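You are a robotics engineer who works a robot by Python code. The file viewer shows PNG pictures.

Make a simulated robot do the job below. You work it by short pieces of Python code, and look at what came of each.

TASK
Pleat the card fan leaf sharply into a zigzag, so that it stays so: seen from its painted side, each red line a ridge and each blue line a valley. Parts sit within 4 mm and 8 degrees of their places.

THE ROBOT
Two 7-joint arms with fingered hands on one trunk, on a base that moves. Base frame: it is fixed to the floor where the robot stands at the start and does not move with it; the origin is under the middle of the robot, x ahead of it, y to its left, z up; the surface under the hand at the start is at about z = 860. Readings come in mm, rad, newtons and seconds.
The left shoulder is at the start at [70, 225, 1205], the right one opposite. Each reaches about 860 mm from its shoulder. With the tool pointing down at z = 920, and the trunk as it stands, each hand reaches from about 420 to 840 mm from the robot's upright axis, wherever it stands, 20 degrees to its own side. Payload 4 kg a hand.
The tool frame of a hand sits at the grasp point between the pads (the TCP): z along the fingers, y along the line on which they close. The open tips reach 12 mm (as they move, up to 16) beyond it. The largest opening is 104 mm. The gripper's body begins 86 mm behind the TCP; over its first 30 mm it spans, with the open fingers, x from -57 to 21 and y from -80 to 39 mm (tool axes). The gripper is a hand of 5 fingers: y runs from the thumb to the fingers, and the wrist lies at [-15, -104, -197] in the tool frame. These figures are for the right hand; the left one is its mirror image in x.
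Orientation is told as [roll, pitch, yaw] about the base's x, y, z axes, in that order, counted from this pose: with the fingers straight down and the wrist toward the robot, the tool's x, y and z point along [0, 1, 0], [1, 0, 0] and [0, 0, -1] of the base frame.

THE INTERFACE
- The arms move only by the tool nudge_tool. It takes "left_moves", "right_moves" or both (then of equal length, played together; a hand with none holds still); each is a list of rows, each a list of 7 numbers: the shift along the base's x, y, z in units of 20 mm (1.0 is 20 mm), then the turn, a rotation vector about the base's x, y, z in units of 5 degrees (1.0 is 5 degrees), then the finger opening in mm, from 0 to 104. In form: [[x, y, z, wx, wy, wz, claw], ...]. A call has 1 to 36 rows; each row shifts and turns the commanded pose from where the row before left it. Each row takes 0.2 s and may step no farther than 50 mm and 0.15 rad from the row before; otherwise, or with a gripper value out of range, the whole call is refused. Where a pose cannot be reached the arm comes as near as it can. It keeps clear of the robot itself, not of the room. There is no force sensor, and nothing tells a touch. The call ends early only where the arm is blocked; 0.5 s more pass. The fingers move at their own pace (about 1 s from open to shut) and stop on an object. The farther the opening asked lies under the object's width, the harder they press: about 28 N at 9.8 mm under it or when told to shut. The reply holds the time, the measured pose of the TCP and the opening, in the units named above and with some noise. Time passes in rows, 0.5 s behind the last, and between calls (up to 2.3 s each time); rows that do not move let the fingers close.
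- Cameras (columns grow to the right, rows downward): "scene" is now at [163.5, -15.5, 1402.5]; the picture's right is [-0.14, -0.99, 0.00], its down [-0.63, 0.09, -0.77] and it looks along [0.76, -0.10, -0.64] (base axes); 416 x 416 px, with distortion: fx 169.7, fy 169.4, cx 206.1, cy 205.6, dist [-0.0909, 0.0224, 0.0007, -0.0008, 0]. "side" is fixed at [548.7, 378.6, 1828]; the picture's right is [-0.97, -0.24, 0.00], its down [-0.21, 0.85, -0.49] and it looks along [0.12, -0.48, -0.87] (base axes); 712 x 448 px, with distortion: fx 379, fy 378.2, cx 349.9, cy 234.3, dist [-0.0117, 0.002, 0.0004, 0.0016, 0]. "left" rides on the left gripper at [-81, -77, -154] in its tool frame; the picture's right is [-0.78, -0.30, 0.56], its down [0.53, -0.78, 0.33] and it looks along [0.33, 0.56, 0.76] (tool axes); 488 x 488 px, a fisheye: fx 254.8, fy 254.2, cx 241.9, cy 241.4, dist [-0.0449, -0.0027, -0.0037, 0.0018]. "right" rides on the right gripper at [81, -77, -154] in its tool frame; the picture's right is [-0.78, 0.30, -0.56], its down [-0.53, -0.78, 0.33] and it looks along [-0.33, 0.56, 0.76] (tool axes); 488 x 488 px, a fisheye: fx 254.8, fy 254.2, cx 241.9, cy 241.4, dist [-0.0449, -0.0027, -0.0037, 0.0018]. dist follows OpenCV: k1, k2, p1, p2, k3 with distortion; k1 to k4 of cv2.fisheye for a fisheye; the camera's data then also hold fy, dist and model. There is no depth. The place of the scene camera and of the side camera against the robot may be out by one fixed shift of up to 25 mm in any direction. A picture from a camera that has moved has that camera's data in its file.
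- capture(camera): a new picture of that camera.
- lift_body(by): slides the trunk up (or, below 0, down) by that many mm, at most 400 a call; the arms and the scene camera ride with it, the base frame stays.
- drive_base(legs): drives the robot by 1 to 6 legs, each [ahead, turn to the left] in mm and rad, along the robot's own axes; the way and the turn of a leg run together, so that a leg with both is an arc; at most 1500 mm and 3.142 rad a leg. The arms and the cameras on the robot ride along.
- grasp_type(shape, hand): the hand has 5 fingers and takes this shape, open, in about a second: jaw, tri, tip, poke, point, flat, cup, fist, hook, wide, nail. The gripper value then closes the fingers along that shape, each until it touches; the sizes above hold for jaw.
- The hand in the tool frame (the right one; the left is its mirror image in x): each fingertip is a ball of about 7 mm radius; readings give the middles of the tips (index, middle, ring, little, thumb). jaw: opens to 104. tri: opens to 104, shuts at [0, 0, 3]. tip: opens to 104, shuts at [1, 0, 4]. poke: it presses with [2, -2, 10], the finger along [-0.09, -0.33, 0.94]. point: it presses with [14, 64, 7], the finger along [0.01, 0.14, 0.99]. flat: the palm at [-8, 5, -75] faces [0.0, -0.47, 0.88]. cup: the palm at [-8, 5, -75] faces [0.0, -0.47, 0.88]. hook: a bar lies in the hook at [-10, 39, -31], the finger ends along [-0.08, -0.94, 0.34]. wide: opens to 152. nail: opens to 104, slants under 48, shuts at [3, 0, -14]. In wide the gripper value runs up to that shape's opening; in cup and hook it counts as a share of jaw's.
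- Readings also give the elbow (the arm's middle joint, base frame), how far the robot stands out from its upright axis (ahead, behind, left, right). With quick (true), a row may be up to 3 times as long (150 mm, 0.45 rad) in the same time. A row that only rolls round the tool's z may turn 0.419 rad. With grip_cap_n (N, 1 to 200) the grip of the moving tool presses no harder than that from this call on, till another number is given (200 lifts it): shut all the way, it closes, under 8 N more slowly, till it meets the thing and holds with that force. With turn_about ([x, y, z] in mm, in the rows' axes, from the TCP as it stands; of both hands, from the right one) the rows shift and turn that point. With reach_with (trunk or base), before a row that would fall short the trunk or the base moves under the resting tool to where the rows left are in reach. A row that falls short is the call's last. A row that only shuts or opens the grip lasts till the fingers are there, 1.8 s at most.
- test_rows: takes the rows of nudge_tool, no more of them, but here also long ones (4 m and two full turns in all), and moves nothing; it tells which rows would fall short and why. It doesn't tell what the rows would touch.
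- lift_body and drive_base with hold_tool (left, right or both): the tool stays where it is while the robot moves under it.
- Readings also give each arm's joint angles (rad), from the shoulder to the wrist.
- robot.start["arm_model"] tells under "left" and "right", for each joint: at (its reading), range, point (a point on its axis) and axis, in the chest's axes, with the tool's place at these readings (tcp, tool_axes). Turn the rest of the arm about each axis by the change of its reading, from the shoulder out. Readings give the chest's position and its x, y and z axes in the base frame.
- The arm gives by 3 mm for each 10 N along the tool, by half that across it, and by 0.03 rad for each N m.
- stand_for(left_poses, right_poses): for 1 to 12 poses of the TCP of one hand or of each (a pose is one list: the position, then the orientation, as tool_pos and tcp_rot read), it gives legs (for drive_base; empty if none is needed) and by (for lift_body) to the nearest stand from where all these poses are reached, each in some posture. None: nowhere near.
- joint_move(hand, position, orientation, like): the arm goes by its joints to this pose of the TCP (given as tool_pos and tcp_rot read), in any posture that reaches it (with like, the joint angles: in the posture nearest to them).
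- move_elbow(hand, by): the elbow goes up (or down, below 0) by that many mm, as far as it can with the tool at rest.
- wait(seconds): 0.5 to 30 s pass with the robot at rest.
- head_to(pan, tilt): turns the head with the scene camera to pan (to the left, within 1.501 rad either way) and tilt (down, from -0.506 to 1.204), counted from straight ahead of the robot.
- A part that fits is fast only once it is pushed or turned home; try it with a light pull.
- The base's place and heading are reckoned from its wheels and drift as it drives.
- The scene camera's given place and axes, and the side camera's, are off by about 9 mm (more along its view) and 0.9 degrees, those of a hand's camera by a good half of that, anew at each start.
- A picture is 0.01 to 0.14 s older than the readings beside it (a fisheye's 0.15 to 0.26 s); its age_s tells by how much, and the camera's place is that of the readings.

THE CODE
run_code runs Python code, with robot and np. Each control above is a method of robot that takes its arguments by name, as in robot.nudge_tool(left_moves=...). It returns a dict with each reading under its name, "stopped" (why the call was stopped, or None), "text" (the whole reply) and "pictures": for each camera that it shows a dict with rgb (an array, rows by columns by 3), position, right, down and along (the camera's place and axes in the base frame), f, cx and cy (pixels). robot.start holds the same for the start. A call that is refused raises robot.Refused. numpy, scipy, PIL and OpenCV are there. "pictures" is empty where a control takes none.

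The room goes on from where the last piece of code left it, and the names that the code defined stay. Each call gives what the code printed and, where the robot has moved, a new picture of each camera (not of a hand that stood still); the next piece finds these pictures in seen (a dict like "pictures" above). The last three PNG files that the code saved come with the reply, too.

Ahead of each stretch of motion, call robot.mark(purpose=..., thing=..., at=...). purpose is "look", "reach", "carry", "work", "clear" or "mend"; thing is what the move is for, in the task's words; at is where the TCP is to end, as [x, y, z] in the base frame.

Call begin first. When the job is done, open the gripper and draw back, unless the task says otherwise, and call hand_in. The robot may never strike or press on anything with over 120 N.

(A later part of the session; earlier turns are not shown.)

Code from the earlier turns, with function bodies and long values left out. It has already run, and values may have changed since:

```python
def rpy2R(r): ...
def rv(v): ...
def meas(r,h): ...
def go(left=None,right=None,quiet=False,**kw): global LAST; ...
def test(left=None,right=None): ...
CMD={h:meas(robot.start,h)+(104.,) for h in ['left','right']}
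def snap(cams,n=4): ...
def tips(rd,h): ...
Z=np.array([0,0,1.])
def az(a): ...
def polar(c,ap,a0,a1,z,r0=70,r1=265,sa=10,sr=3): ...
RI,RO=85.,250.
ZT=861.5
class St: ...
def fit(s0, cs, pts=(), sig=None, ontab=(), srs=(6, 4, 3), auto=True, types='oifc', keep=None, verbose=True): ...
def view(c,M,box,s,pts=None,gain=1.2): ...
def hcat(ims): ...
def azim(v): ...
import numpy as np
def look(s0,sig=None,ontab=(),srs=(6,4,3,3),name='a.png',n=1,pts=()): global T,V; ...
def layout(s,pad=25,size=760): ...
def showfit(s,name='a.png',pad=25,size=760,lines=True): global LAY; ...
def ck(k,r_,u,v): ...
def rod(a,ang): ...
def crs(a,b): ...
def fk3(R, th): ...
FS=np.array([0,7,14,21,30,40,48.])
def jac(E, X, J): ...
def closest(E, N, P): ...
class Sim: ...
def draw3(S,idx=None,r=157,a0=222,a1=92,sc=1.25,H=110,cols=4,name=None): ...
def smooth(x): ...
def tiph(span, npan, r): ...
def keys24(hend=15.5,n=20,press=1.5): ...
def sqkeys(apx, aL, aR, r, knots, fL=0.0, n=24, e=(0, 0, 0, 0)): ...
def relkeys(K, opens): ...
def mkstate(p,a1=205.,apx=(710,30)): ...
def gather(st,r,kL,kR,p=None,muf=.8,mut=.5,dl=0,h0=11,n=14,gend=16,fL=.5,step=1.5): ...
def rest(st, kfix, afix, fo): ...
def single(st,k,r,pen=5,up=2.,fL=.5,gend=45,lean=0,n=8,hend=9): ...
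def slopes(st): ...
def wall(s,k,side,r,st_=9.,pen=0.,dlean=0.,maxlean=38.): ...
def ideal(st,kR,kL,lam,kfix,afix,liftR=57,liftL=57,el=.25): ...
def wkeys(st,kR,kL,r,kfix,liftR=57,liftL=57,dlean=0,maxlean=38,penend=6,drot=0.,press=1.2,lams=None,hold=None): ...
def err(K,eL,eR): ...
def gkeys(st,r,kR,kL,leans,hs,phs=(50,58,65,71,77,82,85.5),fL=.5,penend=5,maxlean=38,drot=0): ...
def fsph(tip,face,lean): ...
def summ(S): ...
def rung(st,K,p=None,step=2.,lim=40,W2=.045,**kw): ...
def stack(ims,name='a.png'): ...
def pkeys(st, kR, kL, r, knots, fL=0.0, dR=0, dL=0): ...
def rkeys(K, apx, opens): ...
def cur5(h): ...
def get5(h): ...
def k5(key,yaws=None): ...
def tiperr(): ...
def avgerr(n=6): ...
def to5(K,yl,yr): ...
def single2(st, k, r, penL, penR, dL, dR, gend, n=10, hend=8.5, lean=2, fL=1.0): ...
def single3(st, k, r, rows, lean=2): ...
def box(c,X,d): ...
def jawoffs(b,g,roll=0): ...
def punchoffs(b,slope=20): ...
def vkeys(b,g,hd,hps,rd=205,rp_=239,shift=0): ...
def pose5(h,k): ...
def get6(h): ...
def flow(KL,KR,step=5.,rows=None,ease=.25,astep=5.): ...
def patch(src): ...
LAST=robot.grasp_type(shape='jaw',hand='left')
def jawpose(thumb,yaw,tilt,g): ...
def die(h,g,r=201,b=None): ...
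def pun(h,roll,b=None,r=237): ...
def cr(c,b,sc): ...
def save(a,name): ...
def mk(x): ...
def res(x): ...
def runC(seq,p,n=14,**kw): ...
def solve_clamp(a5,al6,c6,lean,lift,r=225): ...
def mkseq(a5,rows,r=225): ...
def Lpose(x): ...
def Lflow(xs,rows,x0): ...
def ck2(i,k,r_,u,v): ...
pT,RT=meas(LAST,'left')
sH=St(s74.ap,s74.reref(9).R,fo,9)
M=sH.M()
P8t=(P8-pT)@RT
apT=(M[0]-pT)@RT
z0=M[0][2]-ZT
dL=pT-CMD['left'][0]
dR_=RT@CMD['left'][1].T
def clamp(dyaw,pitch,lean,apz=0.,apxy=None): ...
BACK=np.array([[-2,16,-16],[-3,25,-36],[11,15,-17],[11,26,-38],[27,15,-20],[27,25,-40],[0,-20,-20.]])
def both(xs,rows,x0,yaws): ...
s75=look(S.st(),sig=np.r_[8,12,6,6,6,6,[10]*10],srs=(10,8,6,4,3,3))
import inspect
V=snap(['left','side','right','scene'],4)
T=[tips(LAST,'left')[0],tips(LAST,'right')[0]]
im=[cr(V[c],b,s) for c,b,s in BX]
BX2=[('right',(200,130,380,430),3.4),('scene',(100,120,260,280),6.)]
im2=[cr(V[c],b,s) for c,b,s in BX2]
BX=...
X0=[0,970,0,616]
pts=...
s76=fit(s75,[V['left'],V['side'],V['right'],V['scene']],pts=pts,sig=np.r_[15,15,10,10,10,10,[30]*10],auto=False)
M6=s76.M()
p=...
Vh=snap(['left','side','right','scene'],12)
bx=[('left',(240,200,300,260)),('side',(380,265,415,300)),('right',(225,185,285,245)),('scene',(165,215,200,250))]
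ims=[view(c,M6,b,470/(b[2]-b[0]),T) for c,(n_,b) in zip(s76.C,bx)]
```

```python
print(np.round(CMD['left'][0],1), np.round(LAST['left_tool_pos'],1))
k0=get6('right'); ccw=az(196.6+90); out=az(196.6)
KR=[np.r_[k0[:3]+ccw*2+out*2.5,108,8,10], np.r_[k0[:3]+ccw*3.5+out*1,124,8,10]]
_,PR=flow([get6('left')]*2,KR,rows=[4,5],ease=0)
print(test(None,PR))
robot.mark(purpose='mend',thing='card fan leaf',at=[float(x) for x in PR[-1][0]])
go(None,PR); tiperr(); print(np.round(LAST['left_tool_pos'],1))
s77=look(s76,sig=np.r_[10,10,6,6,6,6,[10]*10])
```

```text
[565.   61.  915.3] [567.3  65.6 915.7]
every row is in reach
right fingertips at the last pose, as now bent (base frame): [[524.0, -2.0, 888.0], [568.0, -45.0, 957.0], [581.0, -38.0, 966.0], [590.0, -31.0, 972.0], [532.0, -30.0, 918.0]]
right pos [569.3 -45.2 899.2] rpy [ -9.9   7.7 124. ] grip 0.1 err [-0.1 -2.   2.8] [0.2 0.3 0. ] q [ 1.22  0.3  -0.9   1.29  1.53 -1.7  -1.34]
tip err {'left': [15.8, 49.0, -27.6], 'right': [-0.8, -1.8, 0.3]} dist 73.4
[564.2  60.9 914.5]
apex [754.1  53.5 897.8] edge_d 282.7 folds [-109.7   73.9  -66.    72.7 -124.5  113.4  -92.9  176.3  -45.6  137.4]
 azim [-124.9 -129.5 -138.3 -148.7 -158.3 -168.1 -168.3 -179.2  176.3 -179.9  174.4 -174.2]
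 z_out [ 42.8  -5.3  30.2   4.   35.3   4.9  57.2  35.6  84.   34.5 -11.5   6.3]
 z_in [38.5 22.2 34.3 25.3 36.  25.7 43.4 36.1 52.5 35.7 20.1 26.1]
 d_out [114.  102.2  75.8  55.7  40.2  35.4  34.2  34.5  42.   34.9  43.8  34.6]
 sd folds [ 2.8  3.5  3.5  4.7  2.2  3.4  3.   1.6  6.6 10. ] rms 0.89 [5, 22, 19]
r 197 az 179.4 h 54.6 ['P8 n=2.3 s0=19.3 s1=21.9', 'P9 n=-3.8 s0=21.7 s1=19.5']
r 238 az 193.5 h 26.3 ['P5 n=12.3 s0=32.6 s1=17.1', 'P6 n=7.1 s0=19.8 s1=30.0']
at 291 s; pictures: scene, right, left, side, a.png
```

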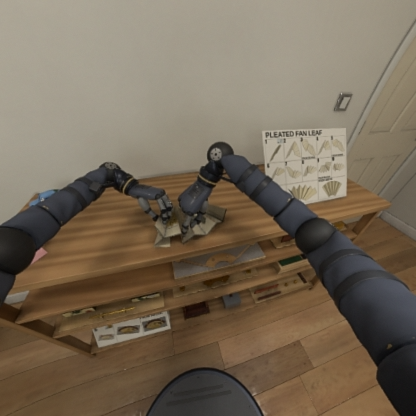

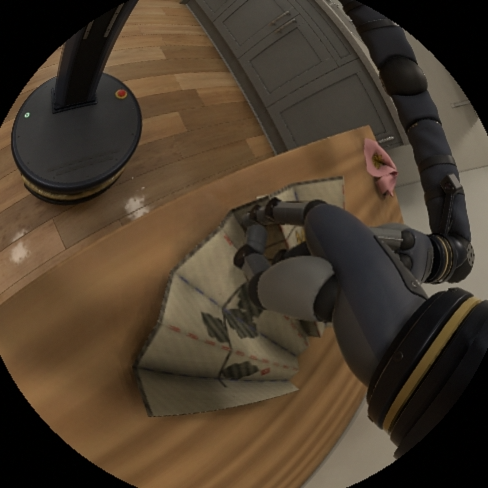

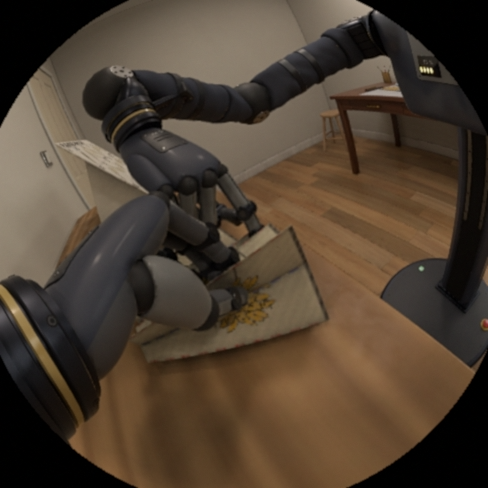

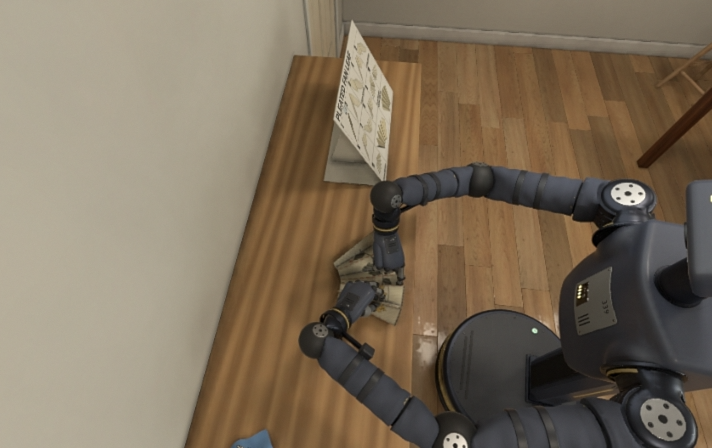

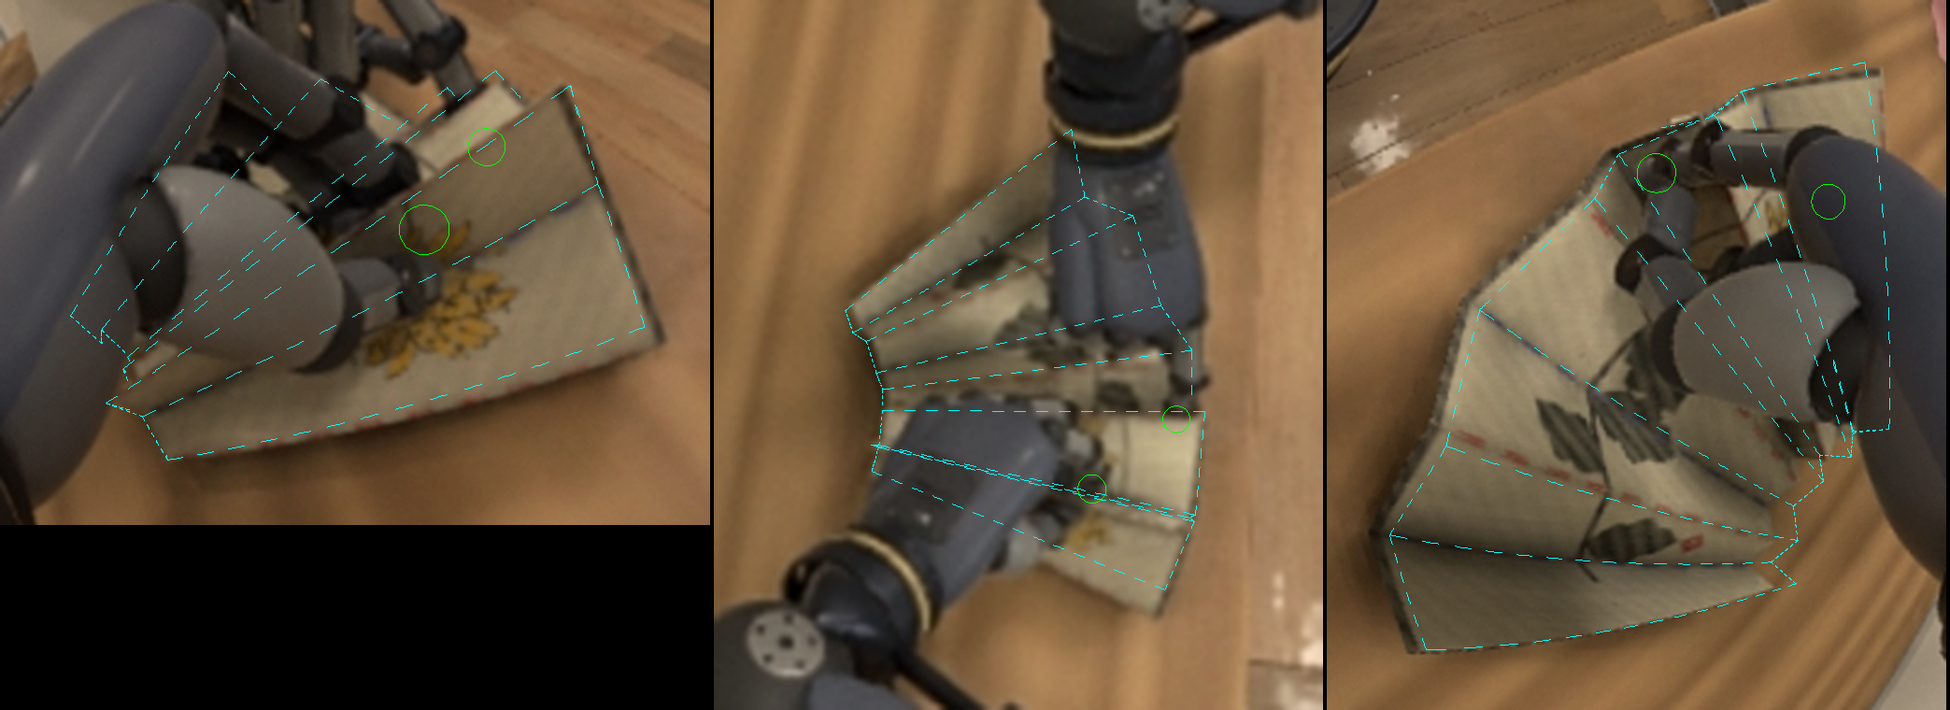

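```python
pts=[ck(8,RO,570,85),ck(9,RO,607,200),ck(10,RO,665,340),ck(10,RI,168,460),ck(9,RI,143,417),ck(6,RO,500,80),ck(10,RO,1160,615),ck(6,RO,1204,415),
ck(8,RO,1882,68),ck(0,RO,1410,655),ck(1,RO,1372,535),ck(2,RO,1435,440),ck(3,RO,1462,300),ck(4,RO,1588,190),ck(5,RO,1613,150),ck(0,RI,1778,587)]
s77=fit(s77,[V['left'],V['side'],V['right']],pts=pts,sig=np.r_[10,10,6,6,6,6,[15]*10],ontab=(1,3,10,11),auto=False) ; s77.V=V
showfit(s77)
print(np.round(BACK,1)); print(FS); print(np.round(P8t,1)); print(np.round(apT,1), dL, z0 if 'z0' in dir() else None)
print(np.round(sH.fo,1), np.round(p,1) if 'p' in dir() else None)
```

```text
apex [749.1  13.5 862.5] edge_d 272.5 folds [ -42.4  180.8  -74.    77.1 -139.7  116.2 -104.5  166.4  -74.3  165. ]
 azim [-153.1 -152.4 -143.8 -152.3 -162.9 -170.8 -170.6  178.6  176.   175.7  164.1  176.1]
 z_out [-51.7   0.2  36.7  -0.3  24.6 -14.9  37.3  14.4  64.8  13.2  -0.2  -0.2]
 z_in [-16.9   0.7  13.1   0.6   9.   -4.4  13.3   5.5  22.7   5.1   0.6   0.6]
 d_out [41.9 37.5 55.2 37.7 27.  23.1 25.3 25.9 35.7 28.1 43.2 27.5]
 sd folds [6.1 1.4 1.9 2.3 2.7 1.6 3.2 1.6 1.5 1.1] rms 4.8 [0, 0, 0]
 pt res [11.   1.3  1.8  7.1 14.1  0.8 17.2 18.9  3.6 65.1 48.4  2.   2.9  3.3  5.  14. ]
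r 203 az 167.6 h 54.6 []
r 229 az 184.0 h 26.3 ['P7 n=2.2 s0=22.8 s1=25.0']
[[ -2.  16. -16.]
 [ -3.  25. -36.]
 [ 11.  15. -17.]
 [ 11.  26. -38.]
 [ 27.  15. -20.]
 [ 27.  25. -40.]
 [  0. -20. -20.]]
[ 0.  7. 14. 21. 30. 40. 48.]
[[ 25.   -3.5  10.2]
 [-17.7   5.2  21.2]
 [ -4.5   1.5 -24. ]]
[186.6 -36.6 -31.2] [ 1.24981798  0.59115696 -0.0208233 ] 29.829375373491985
[-102.3   64.9  -62.9   73.2 -117.1   60.6  -47.5  172.   -59.7   88.7] [516.7  45.6 860.1]
at 291 s; pictures: a.png
```

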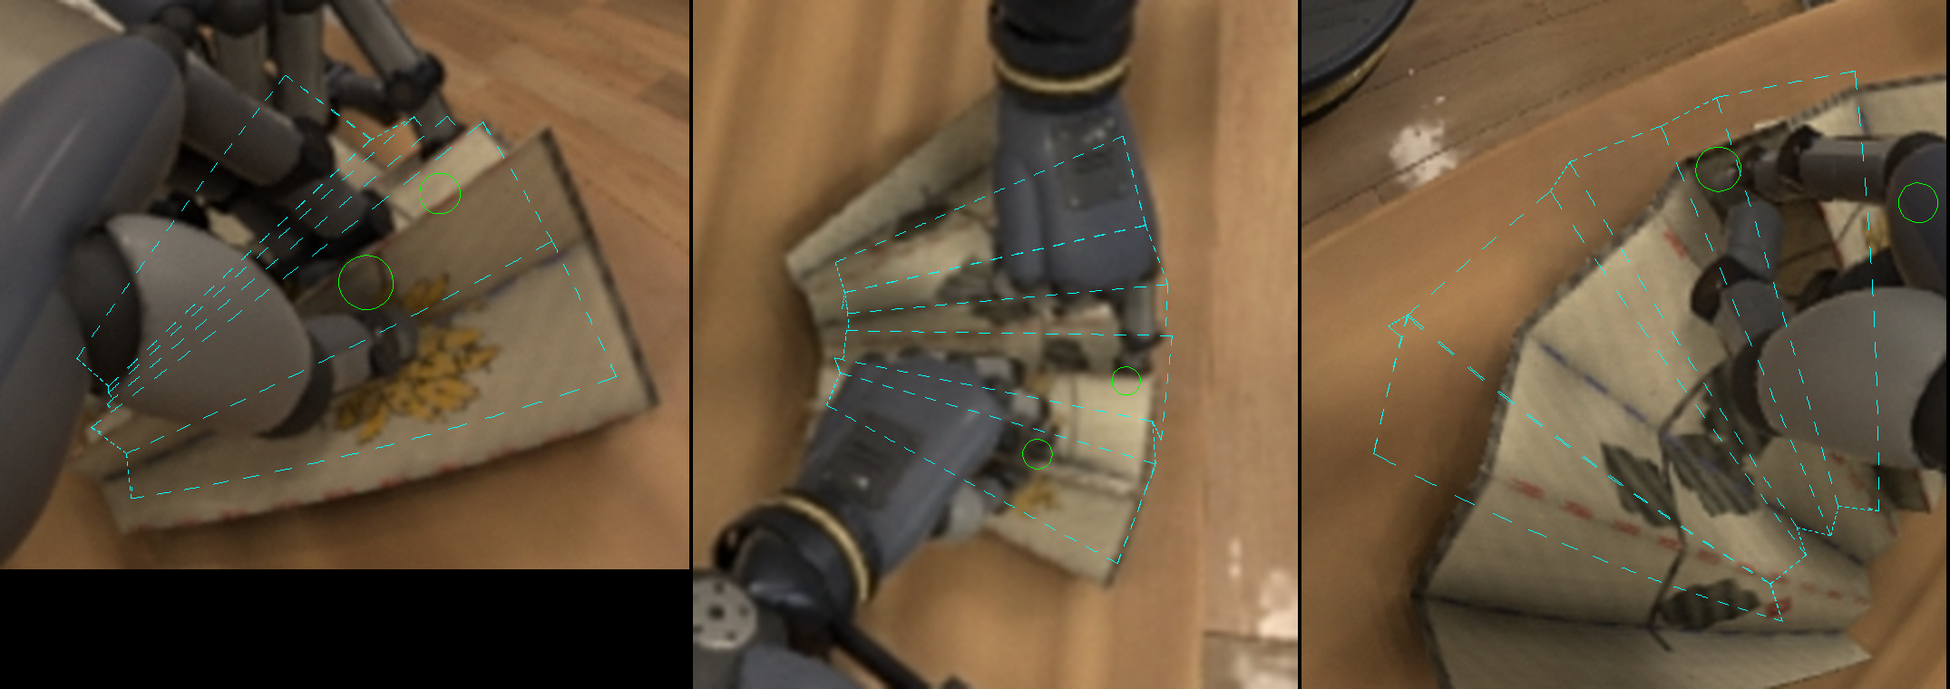

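```python
s0=St(np.array([754.,53.5,897.]),rv([0,0,np.radians(-5.3)])@s76.R,s76.fo,s76.kref)
s77=fit(s0,[V['left'],V['side'],V['right']],pts=pts,sig=np.r_[10,10,6,6,6,6,[8]*10],auto=False) ; s77.V=V
s77=fit(s77,[V['left'],V['side'],V['right']],pts=pts,sig=np.r_[10,10,6,6,6,6,[5]*10],srs=(3,2)) ; s77.V=V
showfit(s77)
```

```text
apex [749.2  17.5 886.1] edge_d 273.2 folds [ -93.5  111.2  -10.    98.1 -136.2  116.2 -101.   172.1  -65.2  137.4]
 azim [-148.3 -155.5 -144.4 -153.9 -161.6 -169.8 -169.9  179.4  176.1  177.8  167.6  179.6]
 z_out [-110.   -70.7  -46.8  -14.5   25.8  -12.5   39.8   16.1   66.2   14.6  -13.3  -22.1]
 z_in [-21.2  -7.8   0.3  11.3  25.   12.   29.7  21.7  38.7  21.2  11.7   8.7]
 d_out [80.8 52.  61.6 38.9 27.6 26.2 23.9 25.9 31.6 27.  40.9 29.9]
 sd folds [7.1 5.5 4.3 2.1 2.7 1.6 3.2 1.7 3.3 8. ] rms 5.1 [0, 0, 0]
 pt res [ 2.6  0.6  1.7  4.8  9.2  3.2 17.3 19.6  0.2 67.7 38.2 15.1  5.4  4.1  9.7  6.4]
apex [749.6  11.3 884.6] edge_d 272.7 folds [ -92.2  116.5    5.3   93.5 -137.4  114.9 -101.9  171.5  -74.6  137.4]
 azim [-155.4 -158.8 -146.6 -154.7 -163.3 -171.2 -171.4  177.8  174.8  176.   164.8  176.1]
 z_out [-106.9  -61.4  -49.3  -11.    25.6  -13.6   38.6   15.7   66.2   14.3   -4.1  -23.2]
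 z_in [-21.1  -5.6  -1.5  11.5  24.   10.6  28.4  20.6  37.8  20.1  13.9   7.4]
 d_out [68.5 43.9 57.3 36.7 25.8 25.4 23.2 26.4 32.5 27.9 43.6 31.9]
 sd folds [4.6 3.9 3.  1.5 2.  1.2 2.4 1.4 1.8 5. ] rms 4.49 [2, 5, 6]
 pt res [ 4.   0.4  0.7  7.  11.   4.3 16.6 19.7  1.1 61.2 35.6 19.9  1.8  1.5  9.3  9.5]
r 200 az 167.0 h 54.6 []
r 227 az 183.4 h 26.3 ['P7 n=-0.8 s0=23.2 s1=24.3']
at 291 s; pictures: a.png
```

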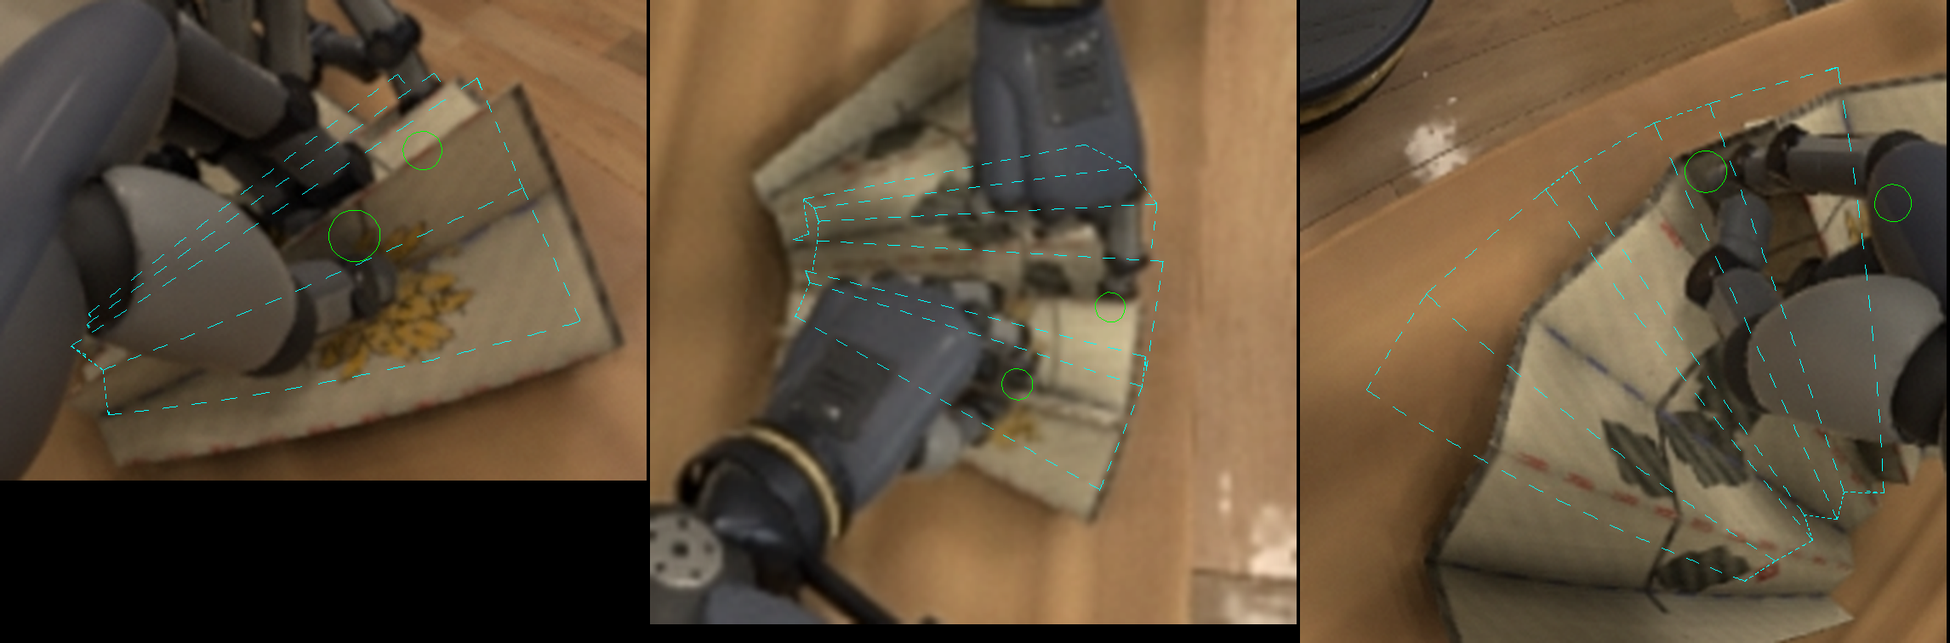

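```python
def crops(bx,name='a.png',Vv=None):
    global BX,X0
    Vv=V if Vv is None else Vv
    BX=bx; ims=[cr(Vv[c],b,s) for c,b,s in bx]; X0=list(np.r_[0,np.cumsum([i.shape[1]+4 for i in ims])][:-1]); im=hcat(ims); assert im.shape[1]<=1950, im.shape; save(im,name); print('X0',X0)
def cks(L):
    out=[]
    for k,r_,u,v in L:
        i=max(j for j in range(len(X0)) if u>=X0[j]); out.append(ck2(i,k,r_,u,v))
    return out
V=snap(['left','side','right'],6)
crops([('left',(125,210,335,370),3.2),('side',(325,225,415,335),6),('right',(125,170,355,425),3.1)])
```

```text
X0 [np.int64(0), np.int64(676), np.int64(1220)]
at 291 s; pictures: a.png
```

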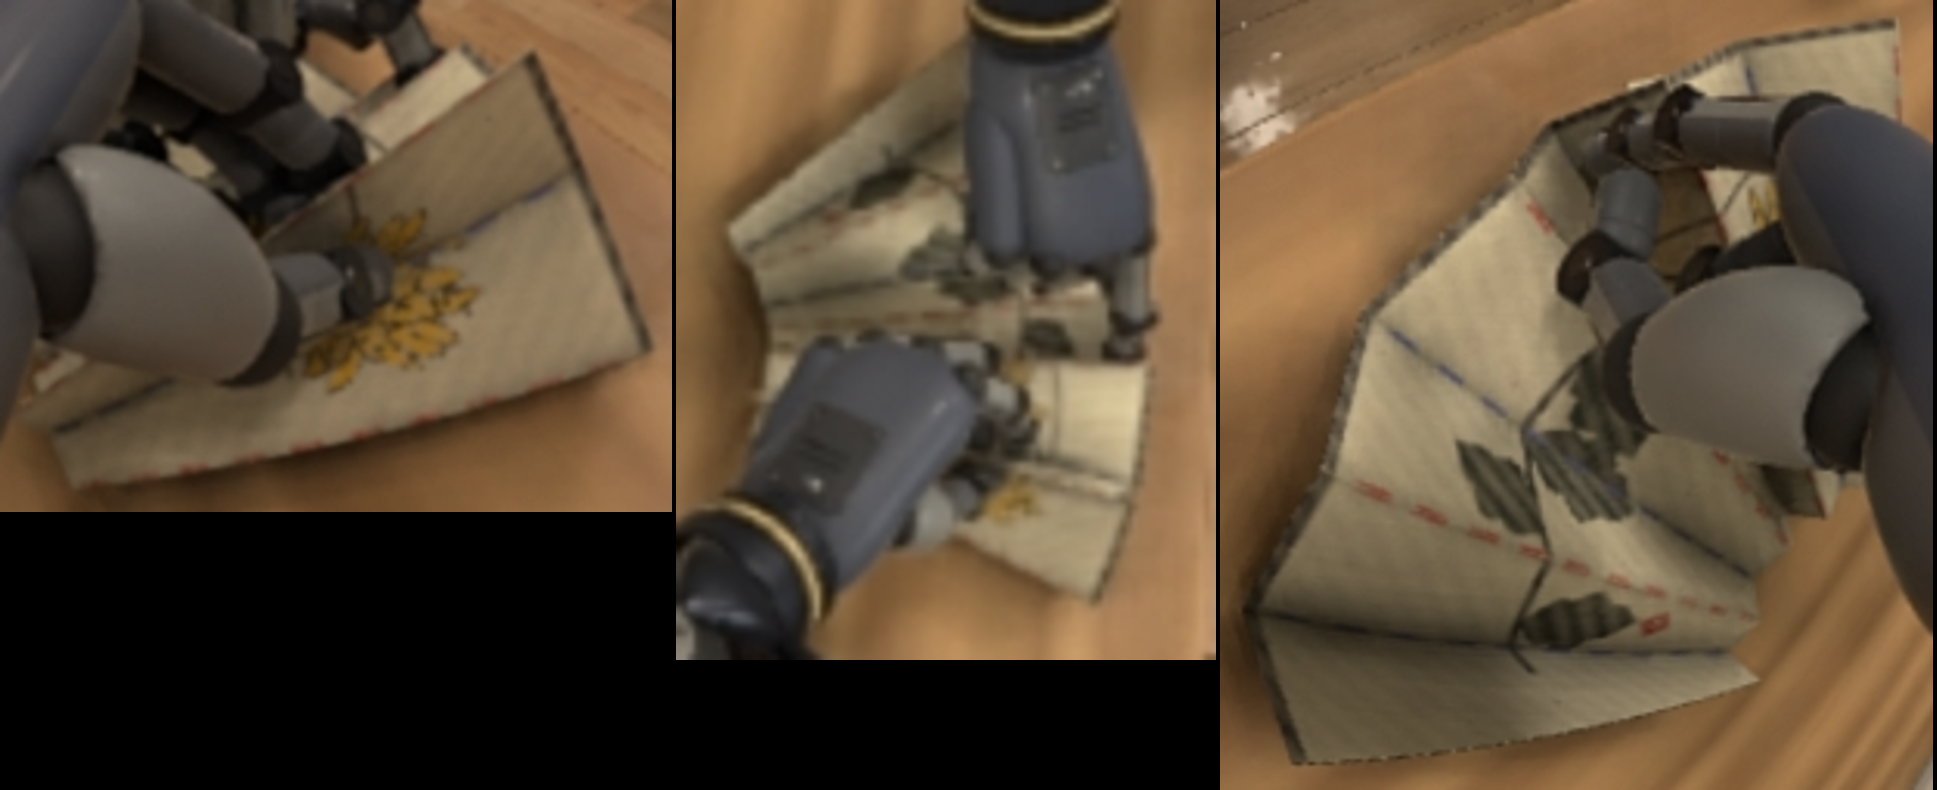

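```python
pts=cks([(8,RO,533,50),(9,RO,583,168),(10,RO,651,351),(10,RI,78,489),(9,RI,53,434),(6,RO,463,44),
(0,RI,728,231),(10,RO,1099,603),(6,RO,1152,365),
(8,RO,1898,18),(7,RO,1742,40),(5,RO,1547,123),(4,RO,1508,178),(3,RO,1365,310),(2,RO,1320,478),(1,RO,1243,610),(0,RO,1291,764),(0,RI,1759,681),(1,RI,1733,652),(2,RI,1759,618),(3,RI,1755,576),(4,RI,1787,541),(5,RI,1790,513),(6,RI,1826,518)])
s77=fit(s0,[V['left'],V['side'],V['right']],pts=pts,sig=np.r_[10,10,6,6,6,6,[8]*10],auto=False) ; s77.V=V
showfit(s77)
```

```text
apex [753.5  46.8 887.7] edge_d 281.3 folds [-100.9   68.7  -65.7   68.6 -124.3   99.7  -74.9  170.4  -53.7  137.4]
 azim [-125.3 -130.3 -140.1 -150.2 -160.2 -170.1 -170.   178.1  172.9  176.2  168.9 -179.2]
 z_out [42.9 -4.6 26.1 -1.8 27.6 -1.7 50.6 41.8 88.4 38.7 -2.6  6.4]
 z_in [31.9 15.7 26.2 16.7 26.7 16.7 34.5 31.5 47.3 30.5 16.4 19.5]
 d_out [111.4  97.1  70.1  51.3  37.   33.1  32.7  35.2  47.1  36.5  46.1  33.9]
 sd folds [1.  1.2 1.5 1.6 1.4 0.9 2.2 1.1 1.9 8. ] rms 0.84 [0, 0, 0]
 pt res [0.4 0.3 0.8 0.  0.6 0.1 0.3 0.3 0.2 0.3 0.8 0.3 0.8 1.2 0.7 0.2 0.2 0.2 1.7 0.6 0.5 2.1 0.4 0.9]
r 198 az 177.4 h 54.6 ['P8 n=4.6 s0=15.7 s1=25.7', 'P9 n=-8.9 s0=24.6 s1=16.8']
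r 236 az 192.0 h 26.3 ['P6 n=8.4 s0=26.5 s1=22.8']
at 291 s; pictures: a.png
```

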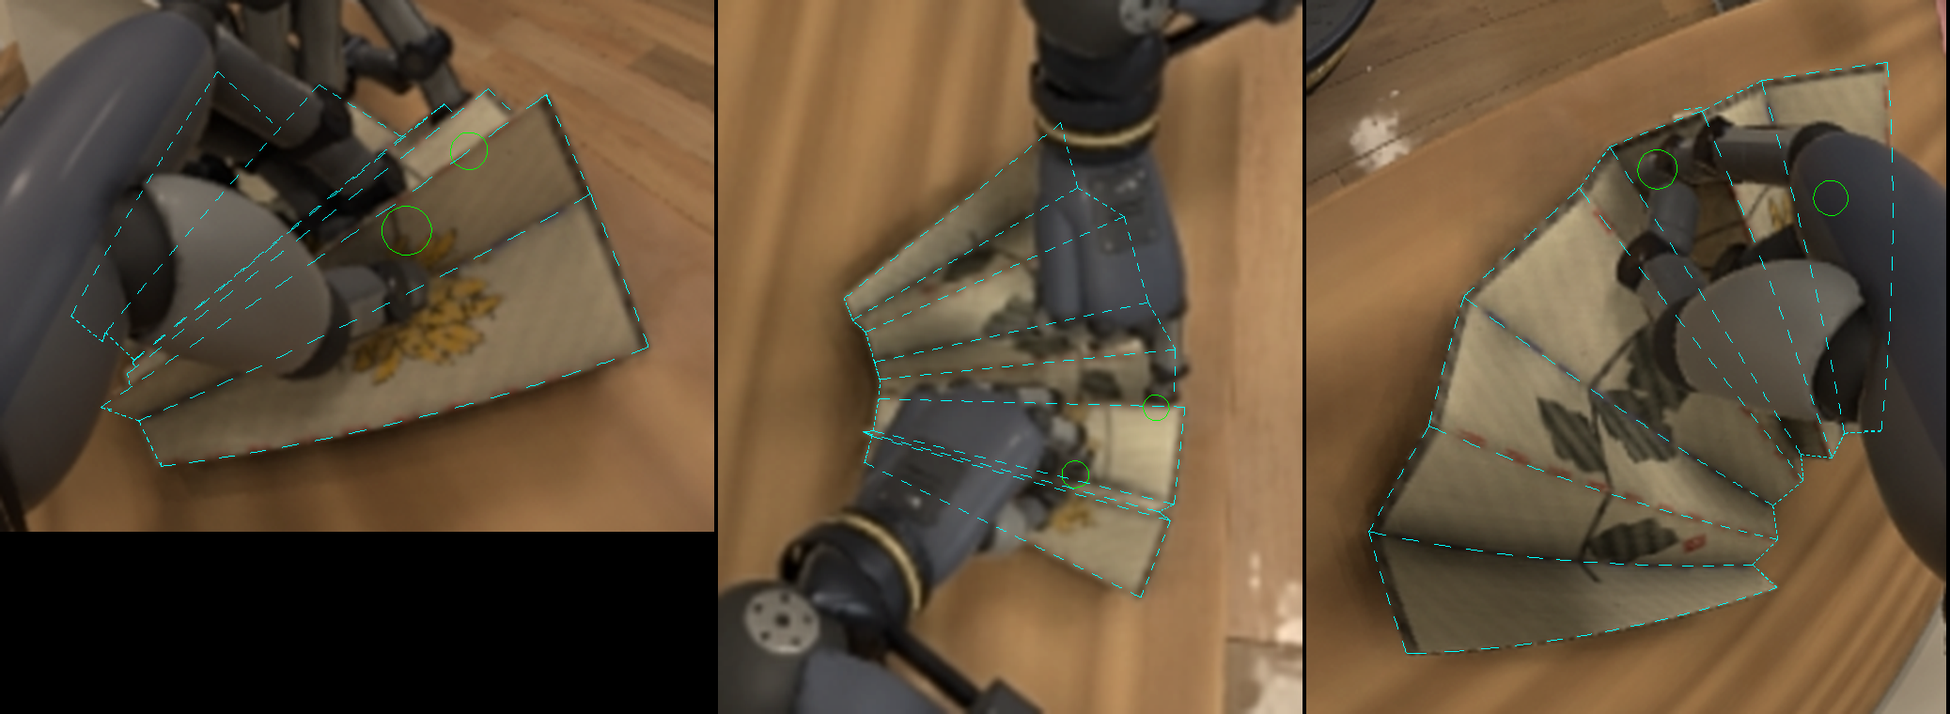

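```python
Eo=M[1]; AB=np.array([np.linalg.lstsq(np.stack([Eo[7],Eo[8],M[2][7]],1),RT@(q-apT),rcond=None)[0] for q in P8t]); print(np.round(AB,1))
def rederive(s):
    global M,sH,RT,apT,P8t,dL,dR_,z0,pT
    M=s.M(); sH=s; rd=s.V['left']['read']
    pT=np.array(rd['left_tool_pos']); RT=rpy2R(rd['left_tcp_rot'])
    apT=RT.T@(M[0]-pT); P8t=np.array([RT.T@(M[0]+a*M[1][7]+b*M[1][8]+c*M[2][7]-pT) for a,b,c in AB])
    dL=pT-CMD['left'][0]; dR_=RT@CMD['left'][1].T; z0=M[0][2]-ZT
print(V['left']['read'].keys())
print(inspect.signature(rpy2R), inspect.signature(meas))
print(np.round(meas('left')[1],3) if False else '')
print(np.round(rpy2R(LAST['left_tcp_rot']),3)); print(np.round(CMD['left'][1],3)); print(np.round(RT,3))
```

```text
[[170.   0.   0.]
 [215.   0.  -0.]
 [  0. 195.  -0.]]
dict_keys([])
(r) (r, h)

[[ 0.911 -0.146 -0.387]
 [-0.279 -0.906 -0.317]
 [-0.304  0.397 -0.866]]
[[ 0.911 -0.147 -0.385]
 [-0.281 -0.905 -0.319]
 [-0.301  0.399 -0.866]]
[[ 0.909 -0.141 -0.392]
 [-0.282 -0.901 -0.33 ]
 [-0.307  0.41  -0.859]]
at 291 s; pictures: none, as the robot has not moved
```

```python
def rederive(s):
    global M,sH,RT,apT,P8t,dL,dR_,z0,pT
    M=s.M(); sH=s
    pT=np.array(LAST['left_tool_pos'],float); RT=rpy2R(LAST['left_tcp_rot'])
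    apT=RT.T@(M[0]-pT); P8t=np.array([RT.T@(M[0]+a*M[1][7]+b*M[1][8]-pT) for a,b,c in AB])
    dL=pT-CMD['left'][0]; dR_=RT@CMD['left'][1].T; z0=M[0][2]-ZT
rederive(s77); ap=np.r_[M[0][:2],ZT]
pset=np.array([100,72,55,88,95,38,30,100,25,65.])
print(z0, polar(tips(LAST,'right')[0]) if False else '')
t0=tips(LAST,'right')[0]; d=t0-ap; a0=azim(d)%360; r0=np.linalg.norm(d[:2]); print(a0,r0,d[2])
def trial(seq,**kw):
    S=runC(seq,pset.copy(),**kw)
    for x,rec in zip(seq,S.rec):
        a,R,th,Tt,off,F,pp=rec; E=fk3(R,th)[0]
        print(np.round(x,1).tolist(),'th',np.round(np.abs(np.degrees(th)) if np.abs(th).max()<4 else np.abs(th)).astype(int).tolist(),'h5,6,7,10',np.round(a[2]+250*E[[5,6,7,10],2]).tolist(),'F',np.round(np.linalg.norm(F,axis=1),1).tolist())
    print(summ(S)); return S
seqE=[(0,0,0,z0,a0,r0,d[2],0),(0,-.5,2,14,191.6,230,23,-1),(0,-1.2,5,4,191.2,226,20,-3),(0,-2.4,8,1,190.2,225,20,-5),(0,-2.8,10,0,188.6,224,25,-8),(0,-2.8,10,0,187.2,224,30,-10),(0,-2.8,10,0,186,224,32,-12)]
S=trial(seqE); draw3(S,r=224,a0=215,a1=160,sc=2.0,H=100,name='a.png')
```

```text
26.214875370270192 
191.96984901461036 236.17071310174182 26.27747226687916
[0.0, 0.0, 0.0, 26.2, 192.0, 236.2, 26.3, 0.0] th [100, 68, 68, 70, 118, 90, 73, 171, 52, 126] h5,6,7,10 [-0.0, 52.0, 45.0, -0.0] F [0.0, 1.5]
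[0.0, -0.5, 2.0, 14.0, 191.6, 230.0, 23.0, -1.0] th [100, 67, 67, 65, 119, 106, 89, 173, 69, 143] h5,6,7,10 [-1.0, 51.0, 33.0, -1.0] F [0.0, 6.1]
[0.0, -1.2, 5.0, 4.0, 191.2, 226.0, 20.0, -3.0] th [100, 65, 67, 67, 111, 115, 111, 172, 85, 163] h5,6,7,10 [-0.0, 50.0, 17.0, -0.0] F [0.0, 2.2]
[0.0, -2.4, 8.0, 1.0, 190.2, 225.0, 20.0, -5.0] th [100, 64, 64, 69, 105, 120, 126, 171, 91, 173] h5,6,7,10 [-0.0, 48.0, 7.0, -0.0] F [0.0, 3.5]
[0.0, -2.8, 10.0, 0.0, 188.6, 224.0, 25.0, -8.0] th [100, 65, 65, 69, 107, 126, 133, 171, 91, 175] h5,6,7,10 [-0.0, 49.0, 5.0, -0.0] F [5.1, 5.7]
[0.0, -2.8, 10.0, 0.0, 187.2, 224.0, 30.0, -10.0] th [100, 65, 66, 68, 110, 133, 135, 171, 92, 175] h5,6,7,10 [-0.0, 50.0, 5.0, -0.0] F [7.6, 7.1]
[0.0, -2.8, 10.0, 0.0, 186.0, 224.0, 32.0, -12.0] th [100, 65, 66, 66, 114, 142, 137, 171, 92, 175] h5,6,7,10 [-0.0, 51.0, 5.0, -0.0] F [9.7, 8.4]
set 100 72 55 82 95 72 68 104 25 104 up 40 Fmax 10
at 291 s; pictures: a.png
```

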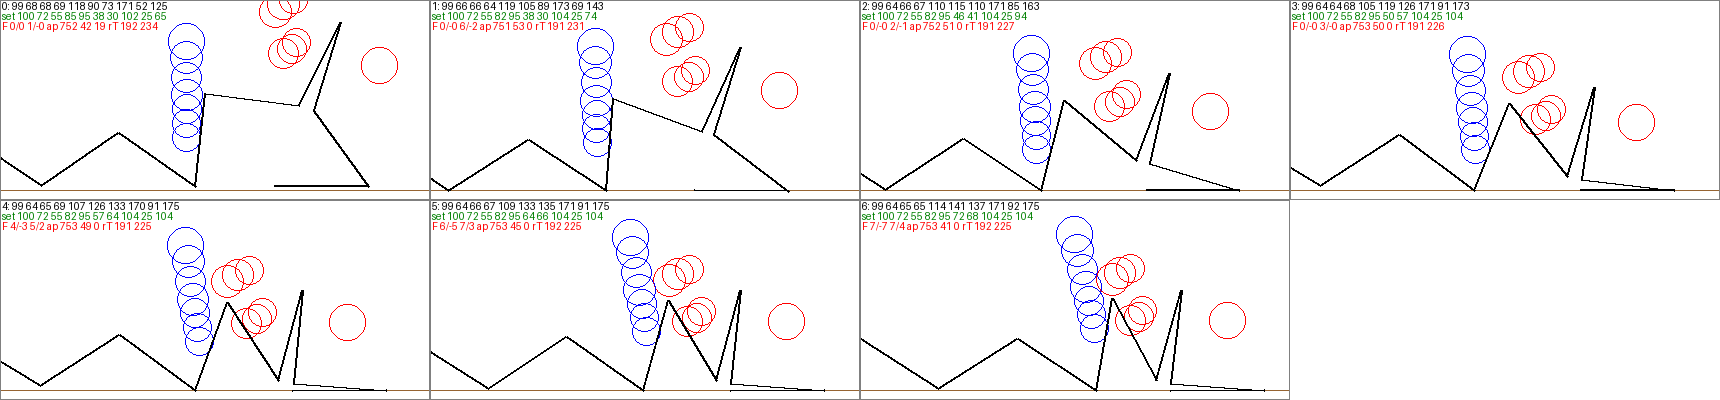

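```python
seqF=[(0,0,0,z0,a0,r0,d[2],0),(0,-.5,-2,14,191.4,230,23,-1),(0,-1.2,-5,4,190.4,226,20,-3),(0,-2.2,-10,0,188.5,225,20,-4),(0,-2.8,-15,0,186,224,23,-5),(0,-2.8,-18,0,184,224,27,-6),(0,-2.8,-18,0,182.5,224,29,-7),(0,-2.8,-18,0,181.5,224,29,-8)]
S=trial(seqF); draw3(S,r=200,a0=215,a1=155,sc=2.0,H=100,name='a.png')
PL,PR=both(seqF[1:],[4,4,4,4,4,3,3],seqF[0],[120,114,108,102,98,96,95]); print(test(PL,PR))
```

```text
[0.0, 0.0, 0.0, 26.2, 192.0, 236.2, 26.3, 0.0] th [100, 68, 68, 70, 118, 90, 73, 171, 52, 126] h5,6,7,10 [-0.0, 52.0, 45.0, -0.0] F [0.0, 1.5]
[0.0, -0.5, -2.0, 14.0, 191.4, 230.0, 23.0, -1.0] th [100, 67, 66, 64, 119, 105, 86, 173, 74, 144] h5,6,7,10 [-1.0, 51.0, 33.0, -1.0] F [0.0, 6.4]
[0.0, -1.2, -5.0, 4.0, 190.4, 226.0, 20.0, -3.0] th [100, 64, 66, 67, 109, 114, 101, 172, 97, 165] h5,6,7,10 [-1.0, 50.0, 16.0, -0.0] F [0.0, 5.5]
[0.0, -2.2, -10.0, 0.0, 188.5, 225.0, 20.0, -4.0] th [100, 64, 65, 68, 106, 123, 109, 173, 113, 176] h5,6,7,10 [-0.0, 49.0, 7.0, -0.0] F [0.0, 5.6]
[0.0, -2.8, -15.0, 0.0, 186.0, 224.0, 23.0, -5.0] th [100, 63, 66, 67, 108, 138, 114, 173, 123, 178] h5,6,7,10 [2.0, 52.0, 5.0, -0.0] F [0.0, 3.3]
[0.0, -2.8, -18.0, 0.0, 184.0, 224.0, 27.0, -6.0] th [100, 64, 64, 69, 105, 145, 123, 174, 127, 178] h5,6,7,10 [7.0, 55.0, 5.0, -0.0] F [0.0, 2.6]
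[0.0, -2.8, -18.0, 0.0, 182.5, 224.0, 29.0, -7.0] th [100, 64, 64, 68, 106, 153, 128, 174, 127, 178] h5,6,7,10 [7.0, 56.0, 5.0, -0.0] F [1.3, 3.2]
[0.0, -2.8, -18.0, 0.0, 181.5, 224.0, 29.0, -8.0] th [100, 63, 66, 65, 110, 161, 129, 174, 127, 177] h5,6,7,10 [6.0, 56.0, 5.0, -0.0] F [1.7, 3.6]
set 100 72 55 82 95 92 59 104 57 104 up 40 Fmax 6
every row is in reach
left fingertips at the last pose, as now bent (base frame): [[556.0, 64.0, 878.0], [571.0, 60.0, 875.0], [588.0, 57.0, 873.0], [605.0, 56.0, 881.0], [565.0, 73.0, 867.0]]
right fingertips at the last pose, as now bent (base frame): [[530.0, 39.0, 891.0], [549.0, -29.0, 951.0], [564.0, -30.0, 959.0], [575.0, -29.0, 965.0], [524.0, 7.0, 917.0]]
at 291 s; pictures: scene, side, a.png
```

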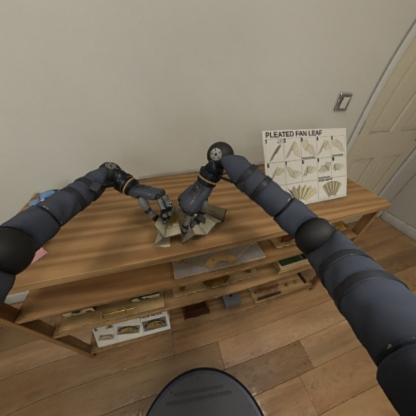

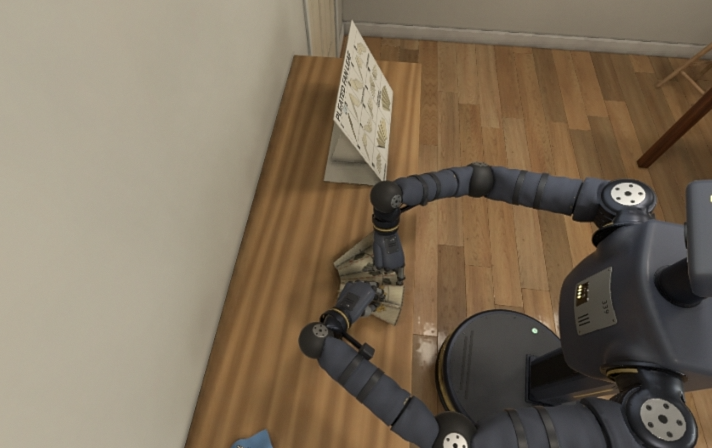

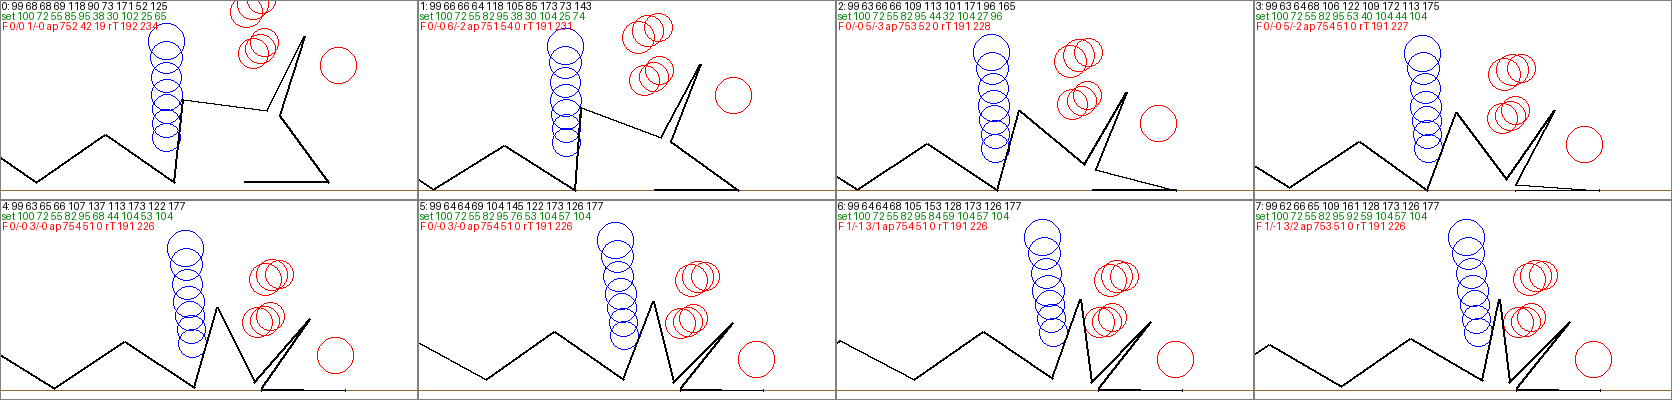

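```python
seqF=[(0,0,0,z0,a0,r0,d[2],0),(1.2,-.5,-2,15,192.4,231,23,-1),(2.8,-1.1,-5,6,193.0,226,20,-3),(4,-1.7,-9,2,192.6,225,20,-4),(4.8,-2.0,-14,1.5,190.9,224,23,-5),(5,-2.0,-17,1.5,189,224,27,-6),(5,-2.0,-18,1.5,187.5,224,30,-7),(5,-2.0,-18,1.5,186.3,224,31,-8)]
S=trial(seqF); draw3(S,r=200,a0=215,a1=155,sc=2.0,H=100,name='a.png')
ft=np.array(LAST['left_fingertips'])
for x in seqF:
    pc,Rc_=clamp(*x[:4]); print(np.round((pc+ft@Rc_.T)[:,2]-ZT,1), np.round(pc+Rc_@np.array([15,-104,-197.])-Z*ZT))
```

```text
[0.0, 0.0, 0.0, 26.2, 192.0, 236.2, 26.3, 0.0] th [100, 68, 68, 70, 118, 90, 73, 171, 52, 126] h5,6,7,10 [-0.0, 52.0, 45.0, -0.0] F [0.0, 1.5]
[1.2, -0.5, -2.0, 15.0, 192.4, 231.0, 23.0, -1.0] th [100, 67, 67, 65, 123, 108, 84, 173, 73, 142] h5,6,7,10 [-0.0, 52.0, 34.0, -1.0] F [0.0, 3.2]
[2.8, -1.1, -5.0, 6.0, 193.0, 226.0, 20.0, -3.0] th [100, 68, 69, 68, 117, 119, 98, 172, 94, 161] h5,6,7,10 [-0.0, 51.0, 20.0, -0.0] F [0.0, 1.7]
[4.0, -1.7, -9.0, 2.0, 192.6, 225.0, 20.0, -4.0] th [100, 68, 68, 69, 113, 125, 107, 170, 106, 172] h5,6,7,10 [-0.0, 50.0, 11.0, -0.0] F [0.0, 2.7]
[4.8, -2.0, -14.0, 1.5, 190.9, 224.0, 23.0, -5.0] th [100, 63, 67, 66, 110, 137, 112, 170, 113, 175] h5,6,7,10 [3.0, 54.0, 9.0, -0.0] F [0.0, 3.3]
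[5.0, -2.0, -17.0, 1.5, 189.0, 224.0, 27.0, -6.0] th [100, 63, 66, 67, 108, 146, 120, 171, 117, 175] h5,6,7,10 [7.0, 58.0, 9.0, -0.0] F [0.0, 2.6]
[5.0, -2.0, -18.0, 1.5, 187.5, 224.0, 30.0, -7.0] th [99, 65, 64, 70, 105, 151, 129, 171, 119, 175] h5,6,7,10 [11.0, 60.0, 9.0, -0.0] F [0.0, 2.6]
[5.0, -2.0, -18.0, 1.5, 186.3, 224.0, 31.0, -8.0] th [99, 64, 65, 68, 107, 158, 132, 171, 120, 175] h5,6,7,10 [11.0, 61.0, 9.0, -0.0] F [1.0, 3.2]
set 100 72 55 82 95 88 62 103 50 104 up 40 Fmax 3
[54.6 50.3 46.8 52.9 47. ] [669. 213. 178.]
[41.5 37.4 34.2 40.5 33.6] [664. 217. 160.]
[30.2 26.4 23.4 30.  21.8] [658. 222. 141.]
[23.6 20.1 17.5 24.4 14.6] [653. 229. 123.]
[21.3 18.1 15.8 23.  11.5] [650. 237. 106.]
[20.7 17.7 15.5 22.8 10.5] [649. 242.  95.]
[20.5 17.6 15.4 22.7 10.1] [649. 244.  92.]
[20.5 17.6 15.4 22.7 10.1] [649. 244.  92.]
at 291 s; pictures: a.png
```

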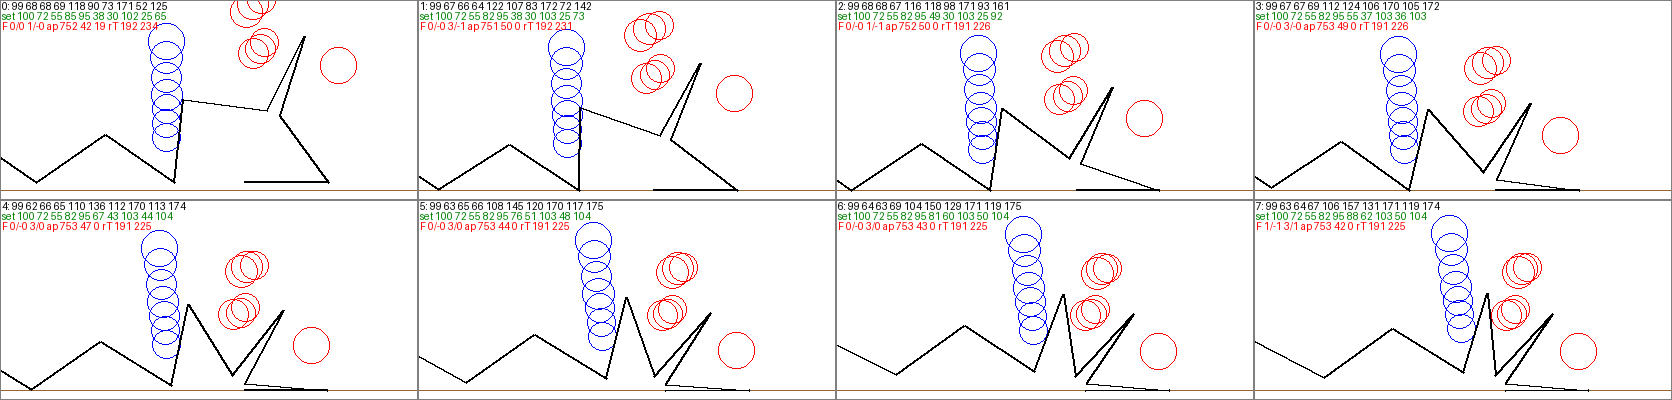

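```python
PL,PR=both(seqF[1:4],[5,4,4],seqF[0],[118,111,104])
robot.mark(purpose='work',thing='card fan leaf',at=[float(x) for x in PR[-1][0]])
go(PL,PR); tiperr()
def simst(S,i):
    a,R,th=S.rec[i][:3]; keep=(S.a,S.R,S.th); S.a,S.R,S.th=a,R,th; s=S.st(); S.a,S.R,S.th=keep; return s
s78=look(simst(S,3),sig=np.r_[8,8,4,4,4,4,[8]*10],n=2)
```

```text
left pos [563.   53.2 884.1] rpy [-15.8 -32.2 -97.2] grip 2.1 err [-0.7  1.4  0.4] [-0.   0.  -0.2] q [ 1.25  0.42 -1.24  0.9   2.46 -1.49 -1.34]
right pos [563.8 -60.9 888.7] rpy [-10.1   3.9 104. ] grip 96.2 err [ 1.3 -2.2  2.6] [ 0.1 -0.1  0.1] q [ 1.11  0.41 -0.84  1.47  1.46 -1.56 -1.01]
tip err {'left': [13.8, 46.7, -33.2], 'right': [1.2, -2.0, 0.3]} dist 56.6
apex [754.4  54.1 861.5] edge_d 283.1 folds [ -99.9   69.5  -66.4   68.8 -116.7  126.9  -99.9  173.1 -109.4  170. ]
 azim [-120.8 -126.4 -136.  -146.1 -156.1 -165.8 -167.9 -176.1  176.4 -177.3  171.  -177. ]
 z_out [42.9 -3.2 28.6  0.4 29.  -1.9 49.3 11.1 51.8  7.5 -3.3 -1.4]
 z_in [14.6 -1.1  9.7  0.1  9.9 -0.7 16.8  3.8 17.6  2.5 -1.1 -0.5]
 d_out [130.2 109.4  83.3  59.   44.7  34.7  38.8  33.8  43.2  34.1  43.5  33.9]
 sd folds [1.8 1.6 2.  1.7 1.4 3.5 3.4 1.4 6.6 7. ] rms 0.66 [7, 28, 30]
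r 199 az 181.8 h 24.9 ['P8 n=4.0 s0=17.3 s1=24.4', 'P9 n=-6.9 s0=23.8 s1=17.9']
r 228 az 194.9 h 20.3 ['P5 n=16.0 s0=32.1 s1=15.4', 'P6 n=6.6 s0=21.2 s1=26.4']
at 294 s; pictures: scene, right, left, side, a.png
```

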